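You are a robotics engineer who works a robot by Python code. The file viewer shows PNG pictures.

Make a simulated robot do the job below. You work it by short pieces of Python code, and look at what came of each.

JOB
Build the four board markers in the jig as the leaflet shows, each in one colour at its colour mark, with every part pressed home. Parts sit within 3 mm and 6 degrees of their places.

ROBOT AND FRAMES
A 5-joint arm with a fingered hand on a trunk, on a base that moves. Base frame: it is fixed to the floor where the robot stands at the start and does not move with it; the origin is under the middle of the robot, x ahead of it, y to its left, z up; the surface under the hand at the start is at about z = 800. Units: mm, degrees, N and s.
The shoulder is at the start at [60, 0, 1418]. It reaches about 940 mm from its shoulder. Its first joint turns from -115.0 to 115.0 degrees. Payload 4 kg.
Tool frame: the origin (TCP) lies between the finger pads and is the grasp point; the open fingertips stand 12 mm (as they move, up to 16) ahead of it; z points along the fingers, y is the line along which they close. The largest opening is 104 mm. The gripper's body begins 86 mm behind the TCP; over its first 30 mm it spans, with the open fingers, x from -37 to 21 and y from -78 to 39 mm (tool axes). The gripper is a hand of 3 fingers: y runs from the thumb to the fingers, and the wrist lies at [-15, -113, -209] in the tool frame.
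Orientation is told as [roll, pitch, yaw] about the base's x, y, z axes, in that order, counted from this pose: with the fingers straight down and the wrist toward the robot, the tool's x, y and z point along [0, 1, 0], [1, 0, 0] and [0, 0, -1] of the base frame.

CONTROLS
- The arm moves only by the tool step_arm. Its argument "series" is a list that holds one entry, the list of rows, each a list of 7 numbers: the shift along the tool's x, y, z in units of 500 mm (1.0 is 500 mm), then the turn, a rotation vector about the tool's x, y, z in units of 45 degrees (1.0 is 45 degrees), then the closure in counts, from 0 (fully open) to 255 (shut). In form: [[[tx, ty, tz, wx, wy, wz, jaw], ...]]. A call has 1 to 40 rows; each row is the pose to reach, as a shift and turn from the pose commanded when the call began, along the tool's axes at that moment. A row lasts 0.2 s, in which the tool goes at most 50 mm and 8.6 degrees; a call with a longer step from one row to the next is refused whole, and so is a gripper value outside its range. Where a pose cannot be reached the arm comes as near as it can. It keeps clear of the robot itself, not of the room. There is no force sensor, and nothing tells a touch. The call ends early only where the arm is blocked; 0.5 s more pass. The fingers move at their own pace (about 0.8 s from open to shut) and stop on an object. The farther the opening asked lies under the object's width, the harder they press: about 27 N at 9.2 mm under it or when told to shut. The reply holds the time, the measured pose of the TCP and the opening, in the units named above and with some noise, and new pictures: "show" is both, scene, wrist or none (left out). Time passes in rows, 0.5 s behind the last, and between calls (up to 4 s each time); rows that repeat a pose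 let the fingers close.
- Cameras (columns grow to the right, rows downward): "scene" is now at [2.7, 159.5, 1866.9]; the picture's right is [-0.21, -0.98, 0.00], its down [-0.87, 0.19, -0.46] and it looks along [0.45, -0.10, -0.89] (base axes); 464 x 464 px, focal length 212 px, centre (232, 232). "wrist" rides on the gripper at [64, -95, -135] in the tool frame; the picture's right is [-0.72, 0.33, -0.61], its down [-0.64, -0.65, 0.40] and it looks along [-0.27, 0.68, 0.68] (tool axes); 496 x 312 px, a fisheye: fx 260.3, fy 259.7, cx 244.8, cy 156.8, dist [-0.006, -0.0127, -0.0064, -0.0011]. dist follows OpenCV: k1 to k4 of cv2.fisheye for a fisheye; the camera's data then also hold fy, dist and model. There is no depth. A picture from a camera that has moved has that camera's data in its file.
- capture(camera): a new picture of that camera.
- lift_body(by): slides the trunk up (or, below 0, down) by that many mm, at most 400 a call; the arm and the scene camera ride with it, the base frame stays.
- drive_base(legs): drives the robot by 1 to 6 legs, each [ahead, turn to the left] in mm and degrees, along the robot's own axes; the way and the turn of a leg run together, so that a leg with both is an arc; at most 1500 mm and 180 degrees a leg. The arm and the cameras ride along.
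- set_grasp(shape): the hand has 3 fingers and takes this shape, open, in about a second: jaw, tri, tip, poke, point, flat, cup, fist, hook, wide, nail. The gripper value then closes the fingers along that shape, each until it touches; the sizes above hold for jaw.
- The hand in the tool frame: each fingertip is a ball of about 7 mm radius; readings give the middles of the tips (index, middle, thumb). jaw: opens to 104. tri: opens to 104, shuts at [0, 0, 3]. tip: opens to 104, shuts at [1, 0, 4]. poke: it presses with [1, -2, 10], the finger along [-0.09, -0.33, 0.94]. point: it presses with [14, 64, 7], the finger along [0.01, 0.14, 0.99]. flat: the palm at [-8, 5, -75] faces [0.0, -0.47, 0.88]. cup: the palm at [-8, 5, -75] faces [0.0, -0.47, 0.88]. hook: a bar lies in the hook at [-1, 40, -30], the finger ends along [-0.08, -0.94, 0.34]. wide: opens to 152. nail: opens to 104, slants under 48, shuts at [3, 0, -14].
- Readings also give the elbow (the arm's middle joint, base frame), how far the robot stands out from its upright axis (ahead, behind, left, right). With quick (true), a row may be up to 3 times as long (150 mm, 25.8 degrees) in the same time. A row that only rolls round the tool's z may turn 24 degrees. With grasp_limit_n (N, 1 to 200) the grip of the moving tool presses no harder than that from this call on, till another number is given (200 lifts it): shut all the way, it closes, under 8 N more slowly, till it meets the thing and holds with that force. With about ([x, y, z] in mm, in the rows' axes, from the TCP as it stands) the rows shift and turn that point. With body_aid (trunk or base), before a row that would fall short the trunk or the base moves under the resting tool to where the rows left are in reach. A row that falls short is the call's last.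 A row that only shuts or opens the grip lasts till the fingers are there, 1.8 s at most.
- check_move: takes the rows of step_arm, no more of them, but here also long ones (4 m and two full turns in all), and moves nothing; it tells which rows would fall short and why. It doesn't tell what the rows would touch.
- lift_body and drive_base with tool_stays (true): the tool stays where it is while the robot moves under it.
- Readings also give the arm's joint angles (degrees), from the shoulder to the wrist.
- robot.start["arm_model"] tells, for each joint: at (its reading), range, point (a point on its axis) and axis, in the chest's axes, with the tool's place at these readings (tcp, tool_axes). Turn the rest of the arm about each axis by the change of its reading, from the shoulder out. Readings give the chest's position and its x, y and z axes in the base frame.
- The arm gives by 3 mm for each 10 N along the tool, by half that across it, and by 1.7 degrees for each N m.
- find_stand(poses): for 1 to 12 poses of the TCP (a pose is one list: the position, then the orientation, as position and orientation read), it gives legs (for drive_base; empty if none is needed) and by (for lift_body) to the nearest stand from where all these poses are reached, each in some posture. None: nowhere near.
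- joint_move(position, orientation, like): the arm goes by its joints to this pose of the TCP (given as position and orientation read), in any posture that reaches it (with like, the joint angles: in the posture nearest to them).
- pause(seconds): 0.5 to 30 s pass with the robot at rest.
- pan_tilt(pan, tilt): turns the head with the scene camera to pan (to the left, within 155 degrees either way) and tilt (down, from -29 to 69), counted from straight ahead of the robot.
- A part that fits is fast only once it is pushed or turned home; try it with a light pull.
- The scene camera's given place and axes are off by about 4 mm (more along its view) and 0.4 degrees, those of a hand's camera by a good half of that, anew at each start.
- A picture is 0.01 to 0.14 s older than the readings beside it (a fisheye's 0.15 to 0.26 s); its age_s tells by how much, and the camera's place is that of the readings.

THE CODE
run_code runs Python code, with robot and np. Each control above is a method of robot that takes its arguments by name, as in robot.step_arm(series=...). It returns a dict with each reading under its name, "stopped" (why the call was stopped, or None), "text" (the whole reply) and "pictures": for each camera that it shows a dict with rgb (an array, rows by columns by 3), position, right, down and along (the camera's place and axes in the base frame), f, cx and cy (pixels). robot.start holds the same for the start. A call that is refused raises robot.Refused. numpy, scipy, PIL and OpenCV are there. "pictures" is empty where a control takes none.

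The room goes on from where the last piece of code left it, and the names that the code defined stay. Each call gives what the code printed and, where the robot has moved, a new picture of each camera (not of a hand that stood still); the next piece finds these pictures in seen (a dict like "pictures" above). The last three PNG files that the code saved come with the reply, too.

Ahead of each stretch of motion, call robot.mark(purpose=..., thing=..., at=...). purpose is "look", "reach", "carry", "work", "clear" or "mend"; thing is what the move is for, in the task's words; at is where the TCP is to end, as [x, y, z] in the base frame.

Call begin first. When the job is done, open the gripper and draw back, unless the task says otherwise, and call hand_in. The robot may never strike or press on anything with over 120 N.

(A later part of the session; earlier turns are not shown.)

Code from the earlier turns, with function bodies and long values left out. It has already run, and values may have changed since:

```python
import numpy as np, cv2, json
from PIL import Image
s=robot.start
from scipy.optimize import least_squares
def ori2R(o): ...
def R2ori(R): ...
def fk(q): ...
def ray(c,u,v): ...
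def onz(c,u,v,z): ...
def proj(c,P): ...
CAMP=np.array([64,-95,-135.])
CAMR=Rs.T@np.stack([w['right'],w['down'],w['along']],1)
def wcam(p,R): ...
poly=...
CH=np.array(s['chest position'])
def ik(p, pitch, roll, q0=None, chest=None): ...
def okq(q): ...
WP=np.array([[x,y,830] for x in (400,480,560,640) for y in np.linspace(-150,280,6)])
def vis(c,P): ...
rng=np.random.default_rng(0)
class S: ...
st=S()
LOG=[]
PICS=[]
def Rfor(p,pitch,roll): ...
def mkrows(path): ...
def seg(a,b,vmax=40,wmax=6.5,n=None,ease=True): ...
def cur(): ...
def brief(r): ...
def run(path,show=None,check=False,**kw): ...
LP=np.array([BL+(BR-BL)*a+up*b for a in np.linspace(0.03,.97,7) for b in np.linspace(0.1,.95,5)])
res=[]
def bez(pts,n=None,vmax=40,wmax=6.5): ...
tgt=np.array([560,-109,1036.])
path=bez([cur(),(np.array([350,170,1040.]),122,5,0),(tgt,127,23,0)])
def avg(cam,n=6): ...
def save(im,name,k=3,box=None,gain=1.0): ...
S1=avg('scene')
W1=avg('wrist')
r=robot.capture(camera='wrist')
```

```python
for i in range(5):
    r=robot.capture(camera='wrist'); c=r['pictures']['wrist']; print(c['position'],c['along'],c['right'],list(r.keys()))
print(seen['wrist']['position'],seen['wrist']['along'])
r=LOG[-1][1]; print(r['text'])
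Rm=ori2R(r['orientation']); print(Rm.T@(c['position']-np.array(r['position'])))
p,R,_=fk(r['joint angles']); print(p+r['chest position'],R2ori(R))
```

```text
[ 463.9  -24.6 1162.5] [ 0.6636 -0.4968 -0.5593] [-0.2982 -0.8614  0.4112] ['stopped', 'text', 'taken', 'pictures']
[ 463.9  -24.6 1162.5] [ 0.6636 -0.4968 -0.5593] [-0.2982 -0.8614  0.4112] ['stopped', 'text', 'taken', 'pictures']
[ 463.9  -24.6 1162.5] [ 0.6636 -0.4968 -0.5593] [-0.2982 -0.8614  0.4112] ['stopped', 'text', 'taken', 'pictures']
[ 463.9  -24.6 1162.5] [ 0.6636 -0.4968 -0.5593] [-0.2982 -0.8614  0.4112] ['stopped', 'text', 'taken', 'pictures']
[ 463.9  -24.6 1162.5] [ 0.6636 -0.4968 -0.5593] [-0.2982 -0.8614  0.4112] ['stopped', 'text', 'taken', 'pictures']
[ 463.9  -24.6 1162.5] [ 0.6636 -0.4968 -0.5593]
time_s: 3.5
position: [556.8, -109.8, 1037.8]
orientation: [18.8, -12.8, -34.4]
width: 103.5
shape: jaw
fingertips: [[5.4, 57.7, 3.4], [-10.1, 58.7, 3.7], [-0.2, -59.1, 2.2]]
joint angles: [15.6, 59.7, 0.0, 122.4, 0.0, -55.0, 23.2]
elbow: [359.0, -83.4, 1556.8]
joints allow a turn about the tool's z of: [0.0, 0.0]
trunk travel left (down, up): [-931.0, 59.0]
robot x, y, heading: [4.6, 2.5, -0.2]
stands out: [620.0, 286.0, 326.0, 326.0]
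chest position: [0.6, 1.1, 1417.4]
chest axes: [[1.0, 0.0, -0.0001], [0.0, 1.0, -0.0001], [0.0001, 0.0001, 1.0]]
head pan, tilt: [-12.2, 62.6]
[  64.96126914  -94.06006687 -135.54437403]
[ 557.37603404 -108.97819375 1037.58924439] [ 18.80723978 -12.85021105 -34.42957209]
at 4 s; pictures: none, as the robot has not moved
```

```python
def tri(obs):
    A=np.zeros((3,3));b=np.zeros(3)
    for c,u,v in obs:
        d=ray(c,u,v);M=np.eye(3)-np.outer(d,d);A+=M;b+=M@c['position']
    P=np.linalg.solve(A,b)
    return P,[round(float(np.linalg.norm(np.cross(P-c['position'],ray(c,u,v)))),1) for c,u,v in obs]
w1=lambda X,Y:(W1,X/7,175+Y/7); s1=lambda X,Y:(S1,160+X/8,135+Y/8)
W0=dict(s['pictures']['wrist']); w0=lambda X,Y:(W0,X/3,Y/3)
for n,o in dict(coreB=[w1(315,120),s1(533,567)],coreK=[w1(623,122),s1(610,545)],coreG=[w1(936,120),s1(683,522)],coreR=[w1(1229,114),s1(757,503)],
  coneB=[w1(630,594),s1(622,660)],coneR=[w1(170,745),s1(510,735),w0(900,785)],nibK=[w1(408,812),s1(575,735),w0(935,852)],nibB=[w1(700,800),s1(650,710),w0(992,907)],nibR=[w1(995,768),s1(722,690)],
  FR=[w1(1410,880),s1(845,712)],FL=[w0(580,577),s1(228,905)],capG=[w0(535,652),s1(337,1050)],sockK=[w0(803,870),s1(530,925)],coreB2=[w1(315,120),w0(1035,718)],nibK2=[w1(408,812),w0(935,852)],coneR2=[w1(170,745),w0(900,785)],tab=[w0(275,582),s1(238,1197)]).items():
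    P,e=tri(o); print(n,P.round(1),e)
for n,(X,Y,z) in dict(sK=(530,925,840),sR=(638,890,840),sB=(745,857,840),sG=(850,825,840),bR=(197,668,900),bG=(278,643,900),bK=(355,623,900),bB=(435,602,900),cK=(262,790,840),cG=(423,750,840),capR=(212,572,845),capB=(303,508,845),capK=(227,463,845),nG=(795,672,830)).items():
    print(n,onz(*s1(X,Y),z).round())
save(W0['rgb'],'a.png',7,(135,150,330,312),1.6)
```

```text
coreB [645.5  49.8 921. ] [3.0, 3.0]
coreK [646.3  -3.9 928.8] [2.8, 2.8]
coreG [643.7 -53.6 941.4] [1.7, 1.7]
coreR [635.  -98.3 959.3] [1.3, 1.3]
coneB [608.6  -4.  838.1] [1.9, 1.9]
coneR [562.9  85.6 847.2] [3.1, 3.5, 0.5]
nibK [559.6  39.8 837.5] [4.0, 4.3, 1.5]
nibB [566.5 -15.2 839.1] [3.4, 3.8, 1.1]
nibR [592.8 -77.  793.3] [1.0, 1.0]
FR [ 567.7 -168.4  770. ] [0.5, 0.5]
FL [493.9 295.7 803.4] [0.3, 0.3]
capG [361.  234.5 848.3] [0.2, 0.2]
sockK [417.4  99.6 849.3] [0.4, 0.4]
coreB2 [653.1  51.5 916.2] [0.2, 0.2]
nibK2 [563.1  39.2 837.5] [1.6, 1.6]
coneR2 [565.9  85.9 846.9] [0.8, 0.8]
tab [296.3 312.7 801. ] [0.9, 0.9]
sK [421.  99. 840.]
sR [431.  25. 840.]
sB [439. -50. 840.]
sG [ 447. -126.  840.]
bR [624. 283. 900.]
bG [632. 228. 900.]
bK [637. 175. 900.]
bB [642. 119. 900.]
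cK [557. 258. 840.]
cG [564. 146. 840.]
capR [738. 270. 845.]
capB [781. 198. 845.]
capK [834. 248. 845.]
nG [ 576. -124.  830.]
at 4 s; pictures: a.png
```

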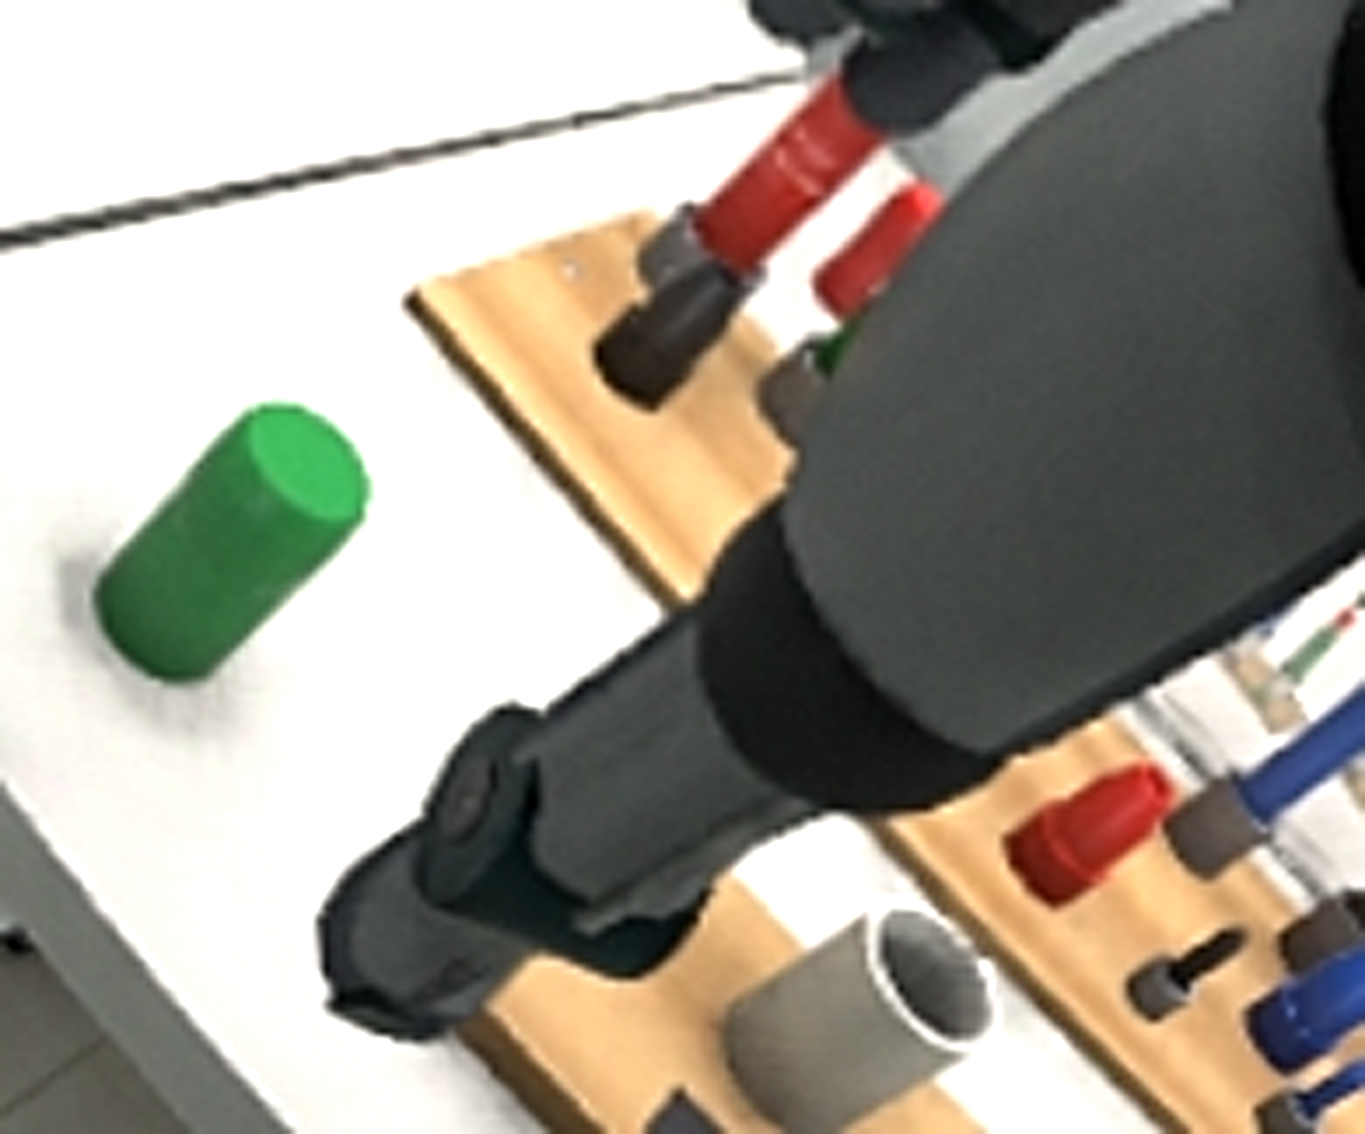

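```python
r_=least_squares(lambda x: fk([0,70,0,100,0,x[0]-170,x[1]])[1][:2,2],[143,0]); PD,RD=r_.x; print(PD,RD)
for p in [(642,119,965),(624,283,895),(421,99,1030),(421,99,900),(447,-126,1030),(361,234,830),(738,270,835),(781,198,835),(834,248,835),(576,-124,828)]:
    R,q,e=Rfor(p,PD,RD); print(p,q.round(),round(e,1),R2ori(R).round(1))
tgt=np.array([642,119,965.])
path=bez([cur(),(np.array([630,90,1030.]),PD,RD,110),(tgt,PD,RD,125)])
robot.mark(purpose='reach',thing='blue barrel',at=tgt.tolist())
r=run(path)
print(r['fingertips'])
W2=avg('wrist'); save(W2['rgb'],'a.png',3,None,1.3)
```

```text
143.00468153330206 -0.015537879544474125
(642, 119, 965) [-10.  70.   0.  92.   0. -18.  -0.] 0.0 [-0.  0. 10.]
(624, 283, 895) [-25.  84.   0.  72.   0. -14.  -0.] 0.0 [-0.  -0.  25.2]
(421, 99, 1030) [-13.  53.   0. 139.   0. -48.  -0.] 0.0 [-0.  -0.  12.9]
(421, 99, 900) [-13.  77.   0. 122.   0. -56.  -0.] 0.0 [-0.  -0.  12.9]
(447, -126, 1030) [ 20.  52.   0. 133.   0. -43.  -0.] 0.0 [ -0.    0.  -20.3]
(361, 234, 830) [-36.  89.   0. 109.   0. -55.  -0.] 0.0 [-0.  -0.  35.5]
(738, 270, 835) [-20. 115.   0.  12.   0.  16.  -0.] 17.2 [-0.  -0.  20.4]
(781, 198, 835) [-14. 114.   0.  12.   0.  16.  -0.] 30.9 [-0.  -0.  14.1]
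(834, 248, 835) [-17. 112.   0.  12.   0.  19.  -0.] 78.9 [-0.  -0.  16.5]
(576, -124, 828) [ 15.  89.   0.  84.   0. -31.  -0.] 0.0 [ -0.    0.  -15.3]
{'time_s': 6.2, 'position': [641.8, 115.8, 966.0], 'orientation': [0.0, 0.2, 10.0], 'width': 49.8, 'joint angles': [-9.9, 69.9, 0.0, 91.3, 0.0, -18.0, -0.2], 'chest position': [0.6, 1.1, 1417.4], 'stopped': None}
  err [-0.2 -3.2  1. ] [-0.   0.2 -0. ]
[[5.4, 31.9, 3.7], [-11.0, 33.4, 4.4], [-0.3, -32.0, 2.5]]
at 6 s; pictures: scene, wrist, a.png
```

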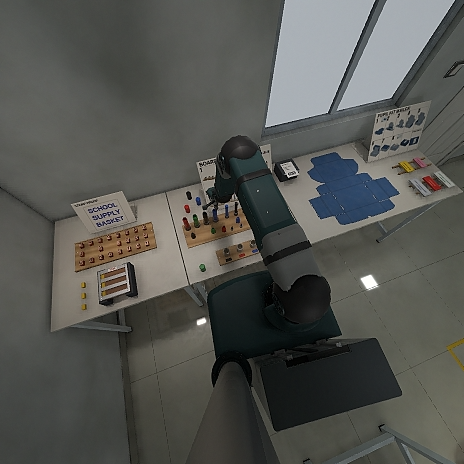

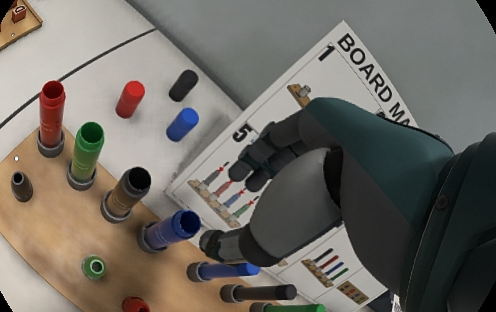

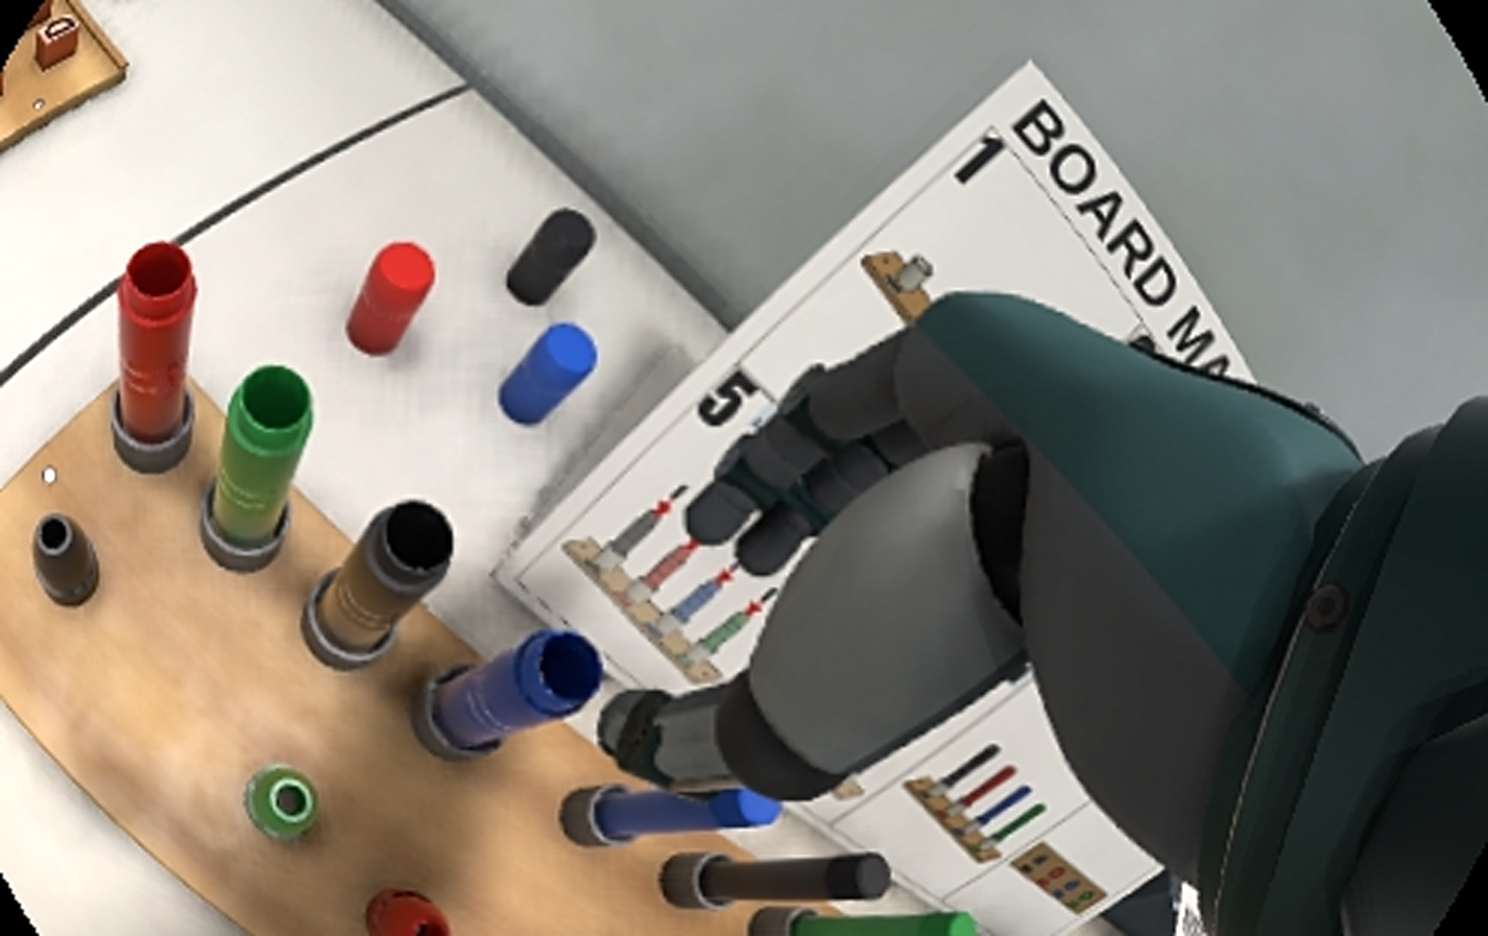

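```python
def tcp_from_cam(c):
    M=np.stack([c['right'],c['down'],c['along']],1); U,_,Vt=np.linalg.svd(M); M=U@Vt
    R=M@CAMR.T; return c['position']-R@CAMP,R
for c,r in ((W0,s),(W1,LOG[0][1]),(W2,LOG[1][1])):
    p,R=tcp_from_cam(c); pf,Rf,_=fk(r['joint angles']); print(p.round(1),r['position'],(pf+r['chest position']).round(1),R2ori(R).round(2),r['orientation'],R2ori(Rf).round(2))
save(W2['rgb'],'a.png',8,(0,70,130,230),1.4); save(W2['rgb'],'b.png',8,(70,160,240,312),1.5)
w2=lambda X,Y:(W2,X/3,Y/3)
for n,o in dict(coreB=[w1(315,120),w0(1035,718),w2(760,806)],coreK=[w1(623,122),w2(873,876)],bR=[w2(160,268),s1(197,668)],bG=[w2(275,400),s1(278,643)],bK=[w2(418,535),s1(355,623)],bB=[w2(568,665),s1(435,602)],
   coneG=[w2(291,800),s1(423,750)],coneK=[w2(54,533),w0(135*3+722*3/7,150*3+280*3/7)],capR=[w2(405,268),s1(212,572)],capB=[w2(568,349),s1(303,508)],capK=[w2(568,232),s1(227,463)],screw=[w2(49,475),w0(650,567)],leafTL=[w2(1030,60),(W1,72/3,27/3)],leafBL=[w2(492,575),(W1,20/3,622/3)]).items():
    P,e=tri(o); print(n,P.round(1),e)
```

```text
[282.2 181.  956. ] [280.9, 179.9, 955.3] [281.8 181.7 955.1] [  2.6 -28.2  33.8] [2.6, -28.2, 33.8] [  2.48 -28.27  33.72]
[ 558.6 -108.7 1038.8] [556.8, -109.8, 1037.8] [ 557.4 -109.  1037.6] [ 19.17 -12.85 -34.31] [18.8, -12.8, -34.4] [ 18.81 -12.85 -34.43]
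[643.3 117.2 965.6] [641.8, 115.8, 966.0] [643.1 117.8 965.8] [ 0.23  0.22 10.15] [0.0, 0.2, 10.0] [-0.11  0.2  10.06]
coreB [648.3  51.2 917.7] [2.9, 1.4, 2.7]
coreK [656.7  -3.5 916.9] [1.9, 1.9]
bR [616.  281.4 914.4] [1.0, 1.0]
bG [620.4 226.5 918.7] [0.4, 0.4]
bK [634.8 175.6 903.8] [1.0, 1.0]
bB [648.5 118.4 890.8] [0.4, 0.4]
coneG [565.5 146.2 837.2] [0.6, 0.6]
coneK [557.5 260.3 845.8] [0.6, 0.6]
capR [731.9 269.3 853.7] [0.0, 0.0]
capB [770.8 198.8 856.1] [1.9, 1.9]
capK [828.2 248.7 850.1] [1.8, 1.8]
screw [571.3 296.4 804.6] [0.8, 0.8]
leafTL [ 859.6  169.7 1060.9] [0.6, 0.6]
leafBL [694.  150.3 810. ] [0.2, 0.2]
at 6 s; pictures: a.png, b.png
```

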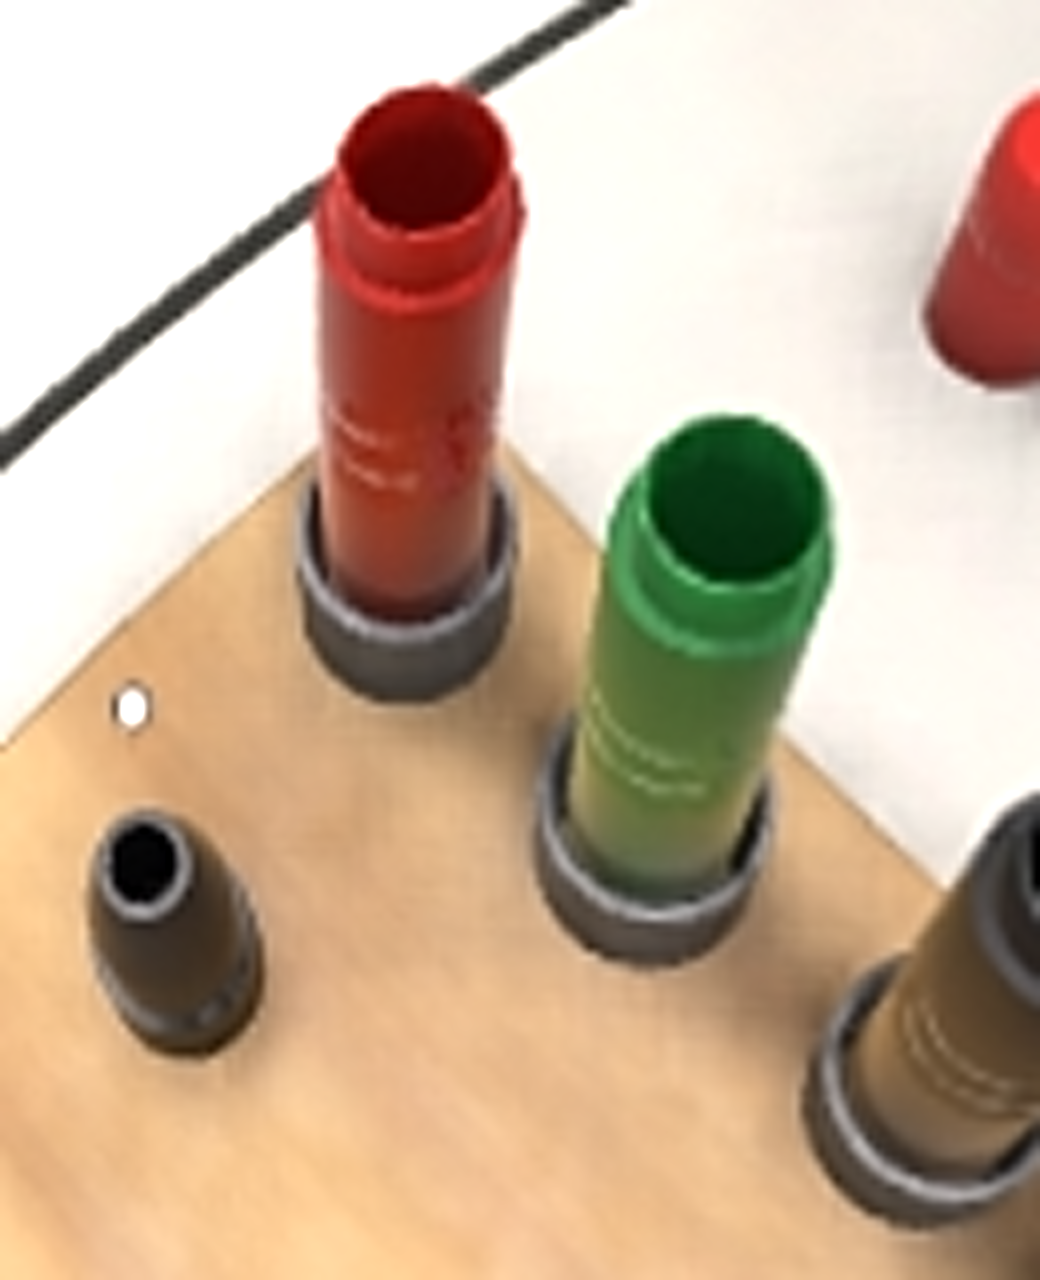

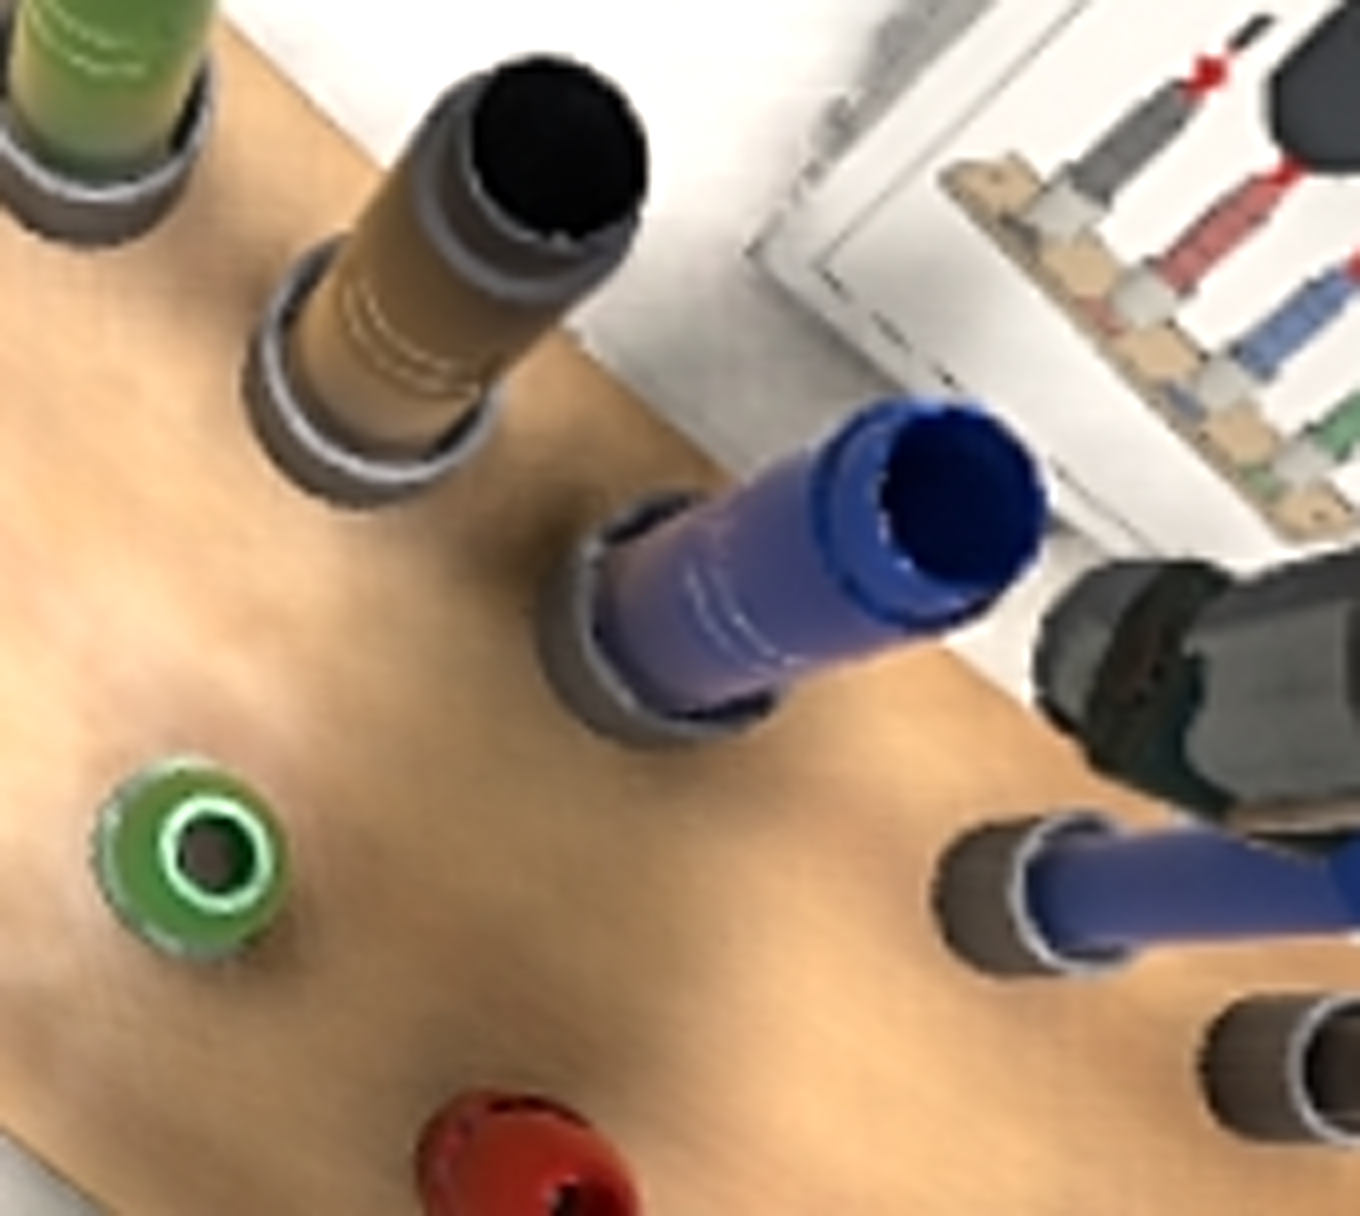

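```python
src=r'''
import numpy as np, cv2
from scipy.ndimage import map_coordinates, gaussian_filter
from scipy.spatial.transform import Rotation as Rot
from PIL import Image
PAR={}; PRI={}   # value, (mean, sigma)
def par(n,v,sg): PAR[n]=float(v); PRI[n]=(float(v),sg)
def ev(e): return sum(c*(PAR[k] if k else 1) for k,c in e.items())
def E(x):
    if isinstance(x,dict): return x
    if isinstance(x,str): return {x:1.}
    return {None:float(x)}
def add(a,b,ca=1.,cb=1.):
    o={}
    for k,c in a.items(): o[k]=o.get(k,0)+c*ca
    for k,c in b.items(): o[k]=o.get(k,0)+c*cb
    return o
TYPES={}; OBJ={}; VIEWS={}; OBS={}
def deftype(n,prof,circ,nosil=()):
    TYPES[n]=dict(prof=[(E(r),E(z)) for r,z in prof],circ=[(E(r),E(z)) for r,z in circ],nosil=nosil)
def defobj(n,t,x,y,z,tilt=0.002,sg=8,zs=5):
    # x,y,z: number (own parameter) or expression
    o=dict(t=t)
    for k,v in (('x',x),('y',y),('z',z)):
        if isinstance(v,(str,dict)): o[k]=E(v)
        else: par(n+'.'+k,v,zs if k=='z' else sg); o[k]={n+'.'+k:1.}
    par(n+'.tx',0,tilt); par(n+'.ty',0,tilt); o['tx']={n+'.tx':1.}; o['ty']={n+'.ty':1.}
    OBJ[n]=o
def opose(n):
    o=OBJ[n]; b=np.array([ev(o[k]) for k in 'xyz']); a=np.array([ev(o['tx']),ev(o['ty']),1.]); a/=np.linalg.norm(a)
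    e1=np.cross([0,1,0],a); e1/=np.linalg.norm(e1); return b,a,e1,np.cross(a,e1)
def opt(n,h):
    b,a,_,_=opose(n); return b+a*(ev(E(h)))
K=dict(f=260.3,fy=259.7,cx=244.8,cy=156.8,dist=[-0.006,-0.0127,-0.0064,-0.0011])
MOUNT={}
for i in range(3): par('m.t%d'%i,0,2.); par('m.r%d'%i,0,0.004)
par('m.f',0,0.002)
def vtcp(v):
    V=VIEWS[v]; t=np.array([PAR[f'{v}.t{i}'] for i in range(3)]); w=np.array([PAR[f'{v}.r{i}'] for i in range(3)])
    return V['p']+t,Rot.from_rotvec(w).as_matrix()@V['R']
def vcam(v):
    p,R=vtcp(v); t=np.array([PAR[f'm.t{i}'] for i in range(3)]); w=np.array([PAR[f'm.r{i}'] for i in range(3)])
    return p+R@(MOUNT['p']+t),R@Rot.from_rotvec(w).as_matrix()@MOUNT['R']
def pj(C,M,P):
    X=(np.atleast_2d(P)-C)@M; r=np.hypot(X[:,0],X[:,1])+1e-12; th=np.arctan2(r,X[:,2]); k=K['dist']
    td=th*(1+k[0]*th**2+k[1]*th**4+k[2]*th**6+k[3]*th**8)*(1+PAR['m.f'])
    return np.stack([K['cx']+K['f']*td*X[:,0]/r,K['cy']+K['fy']*td*X[:,1]/r],-1)
def camdict(v):
    C,M=vcam(v); f=1+PAR['m.f']
    return dict(position=C,right=M[:,0],down=M[:,1],along=M[:,2],f=K['f']*f,fy=K['fy']*f,cx=K['cx'],cy=K['cy'],dist=K['dist'],model='fisheye')
def addview(v,rgb,p,R,free,objs,sp=0.4,sr=0.0015):
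    f=np.asarray(rgb,np.float32); Y=f@np.array([.299,.587,.114],np.float32)
    ch=np.stack([Y,0.5*(f[...,0]-Y),0.5*(f[...,2]-Y)],0)
    VIEWS[v]=dict(rgb=f,ch=ch,p=np.array(p,float),R=np.array(R),free=free,objs=list(objs),skip=set())
    for i in range(3): par(f'{v}.t{i}',0,sp); par(f'{v}.r{i}',0,sr)
def inside(n,P,shr=0.35):
    b,a,_,_=opose(n); pr=TYPES[OBJ[n]['t']]['prof']; rs=np.array([ev(r) for r,z in pr]); zs=np.array([ev(z) for r,z in pr])+np.arange(len(pr))*1e-6
    D=P-b; z=D@a; rr=np.linalg.norm(D-z[...,None]*a,axis=-1)
    return (z>zs[0]+shr)&(z<zs[-1]-shr)&(rr<np.interp(z,np.maximum.accumulate(zs),rs)-shr)
def samples(v,n,sp=1.5):
    C,M=vcam(v); b,a,e1,e2=opose(n); T=TYPES[OBJ[n]['t']]; out=[]
    d=C-b; cz=d@a; cr=np.hypot(d@e1,d@e2); ph0=np.arctan2(d@e2,d@e1)
    def pt(r,z,ph): return b+np.multiply.outer(z*np.ones_like(ph),a)+(r*np.cos(ph))[:,None]*e1+(r*np.sin(ph))[:,None]*e2
    for i,(re,ze) in enumerate(T['circ']):
        r,z=ev(re),ev(ze); dist=np.linalg.norm(b+a*z-C); m=max(12,int(2*np.pi*r*260/dist/sp)); ph=np.arange(m)*2*np.pi/m
        P=pt(r,z,ph); Tn=-np.sin(ph)[:,None]*e1+np.cos(ph)[:,None]*e2
        out.append(dict(f='c%d'%i,r0=re,r1=re,z0=ze,z1=ze,s=np.zeros(m),ph=ph,P=P,T=Tn))
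    for i in range(len(T['prof'])-1):
        if i in T['nosil']: continue
        (r0e,z0e),(r1e,z1e)=T['prof'][i:i+2]; r0,z0,r1,z1=ev(r0e),ev(z0e),ev(r1e),ev(z1e)
        if z1-z0<1.5: continue
        k=(r1-r0)/(z1-z0); cs=(r0+k*(cz-z0))/cr
        if abs(cs)>=.98: continue
        for sg in (-1,1):
            ph=ph0+sg*np.arccos(cs); A=pt(r0,z0,np.array([ph]))[0]; B=pt(r1,z1,np.array([ph]))[0]
            L=np.linalg.norm(np.diff(pj(C,M,[A,B]),axis=0)); m=int(L/sp)
            if m<2: continue
            s=(np.arange(m)+.5)/m
            out.append(dict(f='s%d'%i,r0=r0e,r1=r1e,z0=z0e,z1=z1e,s=s,ph=np.full(m,ph),P=A+s[:,None]*(B-A),T=np.tile((B-A)/np.linalg.norm(B-A),(m,1))))
    V=VIEWS[v]; res=[]
    steps=np.r_[np.arange(.7,20,.9),np.arange(20,160,2.)]
    for g in out:
        if (n,g['f']) in V['skip']: continue
        uv=pj(C,M,g['P']); ok=(uv[:,0]>3)&(uv[:,0]<493)&(uv[:,1]>3)&(uv[:,1]<309)
        ok[ok]=V['free'][uv[ok,1].astype(int),uv[ok,0].astype(int)]>0
        if not ok.any(): continue
        D=C-g['P']; D/=np.linalg.norm(D,axis=1)[:,None]; Q=g['P'][:,None,:]+steps[None,:,None]*D[:,None,:]
        for m_ in V['objs']:
            bb=opose(m_)[0]
            if np.min(np.linalg.norm(Q[ok][:,::4,:2]-bb[:2],axis=-1),initial=1e9)>32: continue
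            ok&=~inside(m_,Q).any(1)
        if not ok.any(): continue
        t=pj(C,M,g['P']+.1*g['T'])-uv; t/=np.linalg.norm(t,axis=1)[:,None]+1e-12
        g['uv']=uv; g['n']=np.stack([-t[:,1],t[:,0]],1); g['o']=n
        for k in ('s','ph','P','uv','n'): g[k]=g[k][ok]
        res.append(g)
    return res
def measure(v,rng=2.0,only=None,thr=5):
    V=VIEWS[v]; G=[]; d=np.arange(-rng-.5,rng+.51,.25)
    if only is not None: G=[g for g in OBS.get(v,[]) if g['o'] not in only]
    for n in V['objs']:
        if only is not None and n not in only: continue
        if (n,None) in V['skip']: continue
        for g in samples(v,n):
            tg=np.stack([g['n'][:,1],-g['n'][:,0]],1); pr=0
            for o in (-.6,0,.6):
                X=g['uv'][:,None,:]+d[None,:,None]*g['n'][:,None,:]+o*tg[:,None,:]-.5
                pr=pr+np.stack([map_coordinates(c,[X[...,1],X[...,0]],order=1,mode='nearest') for c in V['ch']])/3
            gr=np.linalg.norm(pr[:,:,4:]-pr[:,:,:-4],axis=0); dd=d[2:-2]
            pk=np.zeros_like(gr,bool); pk[:,1:-1]=(gr[:,1:-1]>=gr[:,:-2])&(gr[:,1:-1]>gr[:,2:])
            scv=np.where(pk,np.sqrt(gr)*np.exp(-.5*(dd/(.6*rng))**2),0); j=scv.argmax(1); ii=np.arange(len(j)); j=np.clip(j,1,len(dd)-2)
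            a,b,c=gr[ii,j-1],gr[ii,j],gr[ii,j+1]; off=dd[j]+.25*np.clip(.5*(a-c)/(a-2*b+c-1e-9),-1,1)
            ok=(scv.max(1)>0)&(b>thr)
            if not ok.any(): continue
            g['e']=g['uv']+off[:,None]*g['n']; g['w']=np.clip(b/25,.15,1)
            for k in ('s','ph','P','uv','n','e','w'): g[k]=g[k][ok]
            G.append(g)
    OBS[v]=G
PTS=[]  # (view, obj, r, z, u, v, sigma) point picks on the axis
def rows_for(v,g,C,M,pt_,Rt):
    o=OBJ[g['o']]; b,a,e1,e2=opose(g['o']); s=g['s']
    r=ev(g['r0'])*(1-s)+ev(g['r1'])*s; z=ev(g['z0'])*(1-s)+ev(g['z1'])*s
    rad=np.cos(g['ph'])[:,None]*e1+np.sin(g['ph'])[:,None]*e2; P=b+z[:,None]*a+r[:,None]*rad
    uv=pj(C,M,P); res=((uv-g['e'])*g['n']).sum(1)
    J=np.stack([((pj(C,M,P+.01*np.eye(3)[i])-uv)*g['n']).sum(1)/.01 for i in range(3)],1); cols={}
    def acc(e,col):
        for k,c in e.items():
            if k: cols[k]=cols.get(k,0)+c*col
    for i,k in enumerate('xyz'): acc(o[k],J[:,i])
    acc(o['tx'],J[:,0]*z-J[:,2]*r*rad[:,0]); acc(o['ty'],J[:,1]*z-J[:,2]*r*rad[:,1])
    jr=(J*rad).sum(1); jz=J@a
    acc(g['r0'],jr*(1-s)); acc(g['r1'],jr*s); acc(g['z0'],jz*(1-s)); acc(g['z1'],jz*s)
    A=-np.cross(P-pt_,J); B=-np.cross(P-C,J)@Rt; Jt=-J@Rt
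    for i in range(3): cols[f'{v}.t{i}']=-J[:,i]; cols[f'{v}.r{i}']=A[:,i]; cols[f'm.t{i}']=Jt[:,i]; cols[f'm.r{i}']=B[:,i]
    cols['m.f']=((uv-[K['cx'],K['cy']])*g['n']).sum(1)
    return res,cols
LIN=[]  # (expr, value, sigma)
COV={}
def solve(it=3,views=None,freep=None,sig=0.6,hub=0.5):
    names=[k for k in PAR if freep is None or freep(k)]; ix={k:i for i,k in enumerate(names)}; N=len(names)
    for _ in range(it):
        H=np.zeros((N,N)); gr=np.zeros(N); rms={}
        def put(res,cols,w):
            ks=[k for k in cols if k in ix]
            if not ks: return
            J=np.stack([cols[k] for k in ks],1); I=[ix[k] for k in ks]
            H[np.ix_(I,I)]+=J.T@(J*w[:,None]); gr[I]+=J.T@(w*res)
        for k in names: H[ix[k],ix[k]]+=1/PRI[k][1]**2; gr[ix[k]]+=(PAR[k]-PRI[k][0])/PRI[k][1]**2
        for e,val,sg in LIN: put(np.array([ev(e)-val]),{k:np.array([c]) for k,c in e.items() if k},np.array([1/sg**2]))
        for v in (views or VIEWS):
            C,M=vcam(v); pt_,Rt=vtcp(v); al=[]
            for g in OBS.get(v,[]):
                res,cols=rows_for(v,g,C,M,pt_,Rt); put(res,cols,g['w']/sig**2/(1+(res/hub)**2)); al.append(res)
            for (vv,o,z,u,w_,sg) in PTS:
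                if vv!=v: continue
                g=dict(o=o,s=np.zeros(2),ph=np.zeros(2),r0={},r1={},z0=E(z),z1=E(z),e=np.array([[u,w_]]*2),n=np.eye(2))
                res,cols=rows_for(v,g,C,M,pt_,Rt); put(res,cols,np.ones(2)/sg**2)
            if al: rms[v]=round(float(np.median(np.abs(np.concatenate(al)))),2)
        Hi=np.linalg.inv(H); dx=-Hi@gr
        for k in names: PAR[k]+=dx[ix[k]]
    COV.update(ix=ix,C=Hi); return rms
def sd(k): return float(np.sqrt(COV['C'][COV['ix'][k],COV['ix'][k]])) if k in COV['ix'] else 0.
def overlay(v,name,box=(0,0,496,312),k=3,gain=1.3,edges=False):
    im=VIEWS[v]['rgb'][box[1]:box[3],box[0]:box[2]]; im=np.clip(cv2.resize(im,None,fx=k,fy=k,interpolation=cv2.INTER_CUBIC)*gain,0,255).astype(np.uint8).copy()
    for n in VIEWS[v]['objs']:
        for g in samples(v,n):
            for u in (g['uv']-box[:2])*k-.5: cv2.circle(im,(int(u[0]*16),int(u[1]*16)),int(16*max(1,k/5)),(255,255,0),-1,cv2.LINE_AA,4)
    if edges:
        for g in OBS.get(v,[]):
            for u in (g['e']-box[:2])*k-.5: cv2.circle(im,(int(u[0]*16),int(u[1]*16)),16,(255,0,255),-1,cv2.LINE_AA,4)
    if name: Image.fromarray(im).save(name)
    return im
'''
open('fit.py','w').write(src); exec(src)
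U,_,Vt=np.linalg.svd(CAMR); CAMR=U@Vt
MOUNT.update(p=CAMP.copy(),R=CAMR)
def mask(poly3,dil=2):
    m=np.zeros((312,496),np.uint8); cv2.fillPoly(m,[np.round(np.array(poly3)/3).astype(np.int32)],1)
    m=cv2.dilate(m,np.ones((2*dil+1,2*dil+1),np.uint8))
    yy,xx=np.mgrid[:312,:496]; m[np.hypot(xx-245,yy-157)>272]=1
    return 1-m
M104=mask(poly*3)
BODY=[(915,325),(950,290),(1020,295),(1140,345),(1310,405),(1365,460),(1488,395),(1488,936),(1200,936),(1190,885),(1070,775),(1030,660),(830,790),(790,802)]
M50=mask(BODY+[(670,792),(600,745),(598,710),(630,688),(690,695),(745,675),(755,640),(785,580),(750,575),(733,548),(700,545),(683,510),(715,478),(720,455),(780,405),(810,365)])
for k,v in dict(zt=800,zb=806,zj=812).items(): par(k,v,4)
for k,v in dict(b_r=11,b_h=96,b_rn=9.7,b_H=104,b_ri=9,hb_r=16,hb_ri=14,hb_h=18,c_r=7.5,c_H=110,hc_r=12,hc_ri=10,hc_h=18,k_r=10.5,k_h=10,k_r2=9.5,k_rt=5.5,k_H=38,k_ri=3.8,k_rm=8.3,k_hm=24,
    n_r=3.2,n_h=26,n_H=31,hn_r=6.5,hn_ri=5,hn_h=8,p_r=11.5,p_rt=10.5,p_h=30,p_H=48,s_r=14.5,s_ri=12.5,s_h=37).items(): par(k,v,3 if ('_r' in k) else 8)
deftype('barrel',[('b_r',0),('b_r','b_h'),('b_rn','b_h'),('b_rn','b_H')],[('b_r','b_h'),('b_ri','b_H'),('b_r',0)])
deftype('hb',[('hb_r',0),('hb_r','hb_h')],[('hb_r',0),('hb_r','hb_h'),('hb_ri','hb_h')])
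deftype('core',[('c_r',0),('c_r','c_H')],[('c_r','c_H'),('c_r',0)])
deftype('hc',[('hc_r',0),('hc_r','hc_h')],[('hc_r',0),('hc_r','hc_h'),('hc_ri','hc_h')])
deftype('cone',[('k_r',0),('k_r','k_h'),('k_r2','k_h'),('k_rm','k_hm'),('k_rt','k_H')],[('k_r',0),('k_rt','k_H'),('k_ri','k_H')])
deftype('nib',[('n_r',0),('n_r','n_h'),(1.0,'n_H')],[])
deftype('hn',[('hn_r',0),('hn_r','hn_h')],[('hn_r',0),('hn_r','hn_h')])
deftype('cap',[('p_r',0),('p_r','p_h'),('p_rt','p_H')],[('p_r',0),('p_rt','p_H')])
deftype('sock',[('s_r',0),('s_r','s_h')],[('s_r',0),('s_r','s_h'),('s_ri','s_h')])
init=dict(bR=(620,282),bG=(626,228),bK=(633,174),bB=(640,119),cB=(648,51),cK=(655,-3),cG=(661,-57),cR=(668,-111))
for n,(x,y) in init.items():
    defobj(n,'barrel' if n[0]=='b' else 'core',x,y,'zb',tilt=0.004); defobj('h'+n,'h'+n[0],x,y,'zb',tilt=1e-4)
for n,(x,y) in dict(kK=(557,260),kG=(565,146),kR=(565,86),kB=(604,-3)).items(): defobj(n,'cone',x,y,'zb',tilt=1e-4)
for n,(x,y) in dict(nK=(562,39),nB=(568,-15),nR=(574,-69),nG=(580,-123)).items(): defobj(n,'nib',x,y,'zb',tilt=0.01); defobj('h'+n,'hn',x,y,'zb',tilt=1e-4)
for n,(x,y) in dict(pR=(736,270),pB=(777,199),pK=(830,249),pG=(361,234.5)).items(): defobj(n,'cap',x,y,'zt',tilt=1e-4)
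for n,(x,y) in dict(sK=(417.5,99.6),sR=(427,25),sB=(435,-50),sG=(443,-125)).items(): defobj(n,'sock',x,y,'zj',tilt=1e-4)
WORLD=list(OBJ)
def reading(c,r):
    p1,R1=tcp_from_cam(c); p2=np.array(r['position']); R2=ori2R(r['orientation']); p3,R3,_=fk(r['joint angles'])
    R=Rot.from_matrix([R1,R2,R3]).mean().as_matrix()
    return p1,p2,p3+np.array(r['chest position']),R
def regview(v,c,r,m,objs=None):
    p1,p2,p3,R=reading(c,r); addview(v,c['rgb'],(p1+p2+p3)/3,R,m,objs or WORLD); VIEWS[v]['raw']=(c,r)
regview('v0',W0,s,M104); regview('v1',W1,LOG[0][1],M104); regview('v2',W2,LOG[1][1],M50)
for v,o,z,(c,u,w_) in [('v1','cB','c_H',w1(315,120)),('v1','cK','c_H',w1(623,122)),('v1','cG','c_H',w1(936,120)),('v1','cR','c_H',w1(1229,114)),('v1','kB','k_H',w1(630,594)),('v1','kR','k_H',w1(170,745)),
  ('v1','nK','n_H',w1(408,812)),('v1','nB','n_H',w1(700,800)),('v1','nR','n_H',w1(995,768)),('v0','kR','k_H',w0(900,785)),('v0','nK','n_H',w0(935,852)),('v0','nB','n_H',w0(992,907)),('v0','pG','p_H',w0(535,652)),('v0','sK','s_h',w0(803,870)),('v0','cB','c_H',w0(1035,718)),
  ('v2','cB','c_H',w2(760,806)),('v2','cK','c_H',w2(873,876)),('v2','bR','b_H',w2(160,268)),('v2','bG','b_H',w2(275,400)),('v2','bK','b_H',w2(418,535)),('v2','bB','b_H',w2(568,665)),('v2','kG','k_H',w2(291,800)),('v2','kK','k_H',w2(54,533)),
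  ('v2','pR','p_H',w2(405,268)),('v2','pB','p_H',w2(568,349)),('v2','pK','p_H',w2(568,232)),
  ('v2','hbR','hb_h',(0,408/8,70+540/8)),('v2','hbG','hb_h',(0,655/8,70+812/8)),('v2','hbK','hb_h',(0,70+380/8,160+360/8)),('v2','hbB','hb_h',(0,70+690/8,160+612/8)),
  ('v1','hcB','hc_h',w1(385,397)),('v1','hcK','hc_h',w1(638,398)),('v1','hcG','hc_h',w1(893,384)),('v1','hcR','hc_h',w1(1138,362)),('v1','hnK','hn_h',w1(438,865)),('v1','hnB','hn_h',w1(706,848)),('v1','hnR','hn_h',w1(982,818)),('v1','hnG','hn_h',w1(1240,772))]:
    PTS.append((v,o,z,u,w_,1.))
for n in list(init)+['nK','nB','nR','nG']:
    for k in 'xy': LIN.append(({f'{n}.{k}':1,f'h{n}.{k}':-1},0,0.5))
solve(4)
print({k:round(v,1) for k,v in PAR.items() if k[0]=='z' or '_' in k or k[-2:] in('.x','.y')})
for v in VIEWS: overlay(v,v+'.png')
```

```text
{'zt': np.float64(799.9), 'zb': np.float64(806.9), 'zj': np.float64(812.1), 'b_r': np.float64(11.0), 'b_h': np.float64(96.0), 'b_rn': np.float64(9.7), 'b_H': np.float64(103.4), 'b_ri': np.float64(9.0), 'hb_r': np.float64(16.0), 'hb_ri': np.float64(14.0), 'hb_h': np.float64(16.2), 'c_r': np.float64(7.5), 'c_H': np.float64(110.4), 'hc_r': np.float64(12.0), 'hc_ri': np.float64(10.0), 'hc_h': np.float64(23.4), 'k_r': np.float64(10.5), 'k_h': np.float64(10.0), 'k_r2': np.float64(9.5), 'k_rt': np.float64(5.5), 'k_H': np.float64(40.8), 'k_ri': np.float64(3.8), 'k_rm': np.float64(8.3), 'k_hm': np.float64(24.0), 'n_r': np.float64(3.2), 'n_h': np.float64(26.0), 'n_H': np.float64(33.0), 'hn_r': np.float64(6.5), 'hn_ri': np.float64(5.0), 'hn_h': np.float64(3.4), 'p_r': np.float64(11.5), 'p_rt': np.float64(10.5), 'p_h': np.float64(30.0), 'p_H': np.float64(47.7), 's_r': np.float64(14.5), 's_ri': np.float64(12.5), 's_h': np.float64(37.2), 'bR.x': np.float64(618.4), 'bR.y': np.float64(283.0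), 'hbR.x': np.float64(618.3), 'hbR.y': np.float64(283.0), 'bG.x': np.float64(624.5), 'bG.y': np.float64(228.2), 'hbG.x': np.float64(624.5), 'hbG.y': np.float64(228.2), 'bK.x': np.float64(632.0), 'bK.y': np.float64(174.4), 'hbK.x': np.float64(632.0), 'hbK.y': np.float64(174.4), 'bB.x': np.float64(639.3), 'bB.y': np.float64(120.0), 'hbB.x': np.float64(639.4), 'hbB.y': np.float64(119.9), 'cB.x': np.float64(647.2), 'cB.y': np.float64(48.9), 'hcB.x': np.float64(647.3), 'hcB.y': np.float64(48.9), 'cK.x': np.float64(654.7), 'cK.y': np.float64(-5.3), 'hcK.x': np.float64(654.7), 'hcK.y': np.float64(-5.4), 'cG.x': np.float64(661.3), 'cG.y': np.float64(-59.7), 'hcG.x': np.float64(661.3), 'hcG.y': np.float64(-59.7), 'cR.x': np.float64(668.2), 'cR.y': np.float64(-113.5), 'hcR.x': np.float64(668.3), 'hcR.y': np.float64(-113.5), 'kK.x': np.float64(556.9), 'kK.y': np.float64(258.6), 'kG.x': np.float64(564.1), 'kG.y': np.float64(145.4), 'kR.x': np.float64(562.7), 'kR.y': np.float64(84.0), 'kB.x': np.float64(602.8), 'kB.y': np.float64(-5.6), 'nK.x': np.float64(559.1), 'nK.y': np.float64(37.9), 'hnK.x': np.float64(559.1), 'hnK.y': np.float64(37.9), 'nB.x': np.float64(566.5), 'nB.y': np.float64(-16.7), 'hnB.x': np.float64(566.5), 'hnB.y': np.float64(-16.6), 'nR.x': np.float64(573.5), 'nR.y': np.float64(-71.4), 'hnR.x': np.float64(573.5), 'hnR.y': np.float64(-71.4), 'nG.x': np.float64(581.0), 'nG.y': np.float64(-125.6), 'hnG.x': np.float64(581.0), 'hnG.y': np.float64(-125.6), 'pR.x': np.float64(736.4), 'pR.y': np.float64(270.2), 'pB.x': np.float64(777.3), 'pB.y': np.float64(199.8), 'pK.x': np.float64(829.2), 'pK.y': np.float64(249.0), 'pG.x': np.float64(361.5), 'pG.y': np.float64(233.0), 'sK.x': np.float64(417.3), 'sK.y': np.float64(97.6), 'sR.x': np.float64(427.0), 'sR.y': np.float64(25.0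), 'sB.x': np.float64(435.0), 'sB.y': np.float64(-50.0), 'sG.x': np.float64(443.0), 'sG.y': np.float64(-125.0)}
at 6 s; pictures: v0.png, v1.png, v2.png
```

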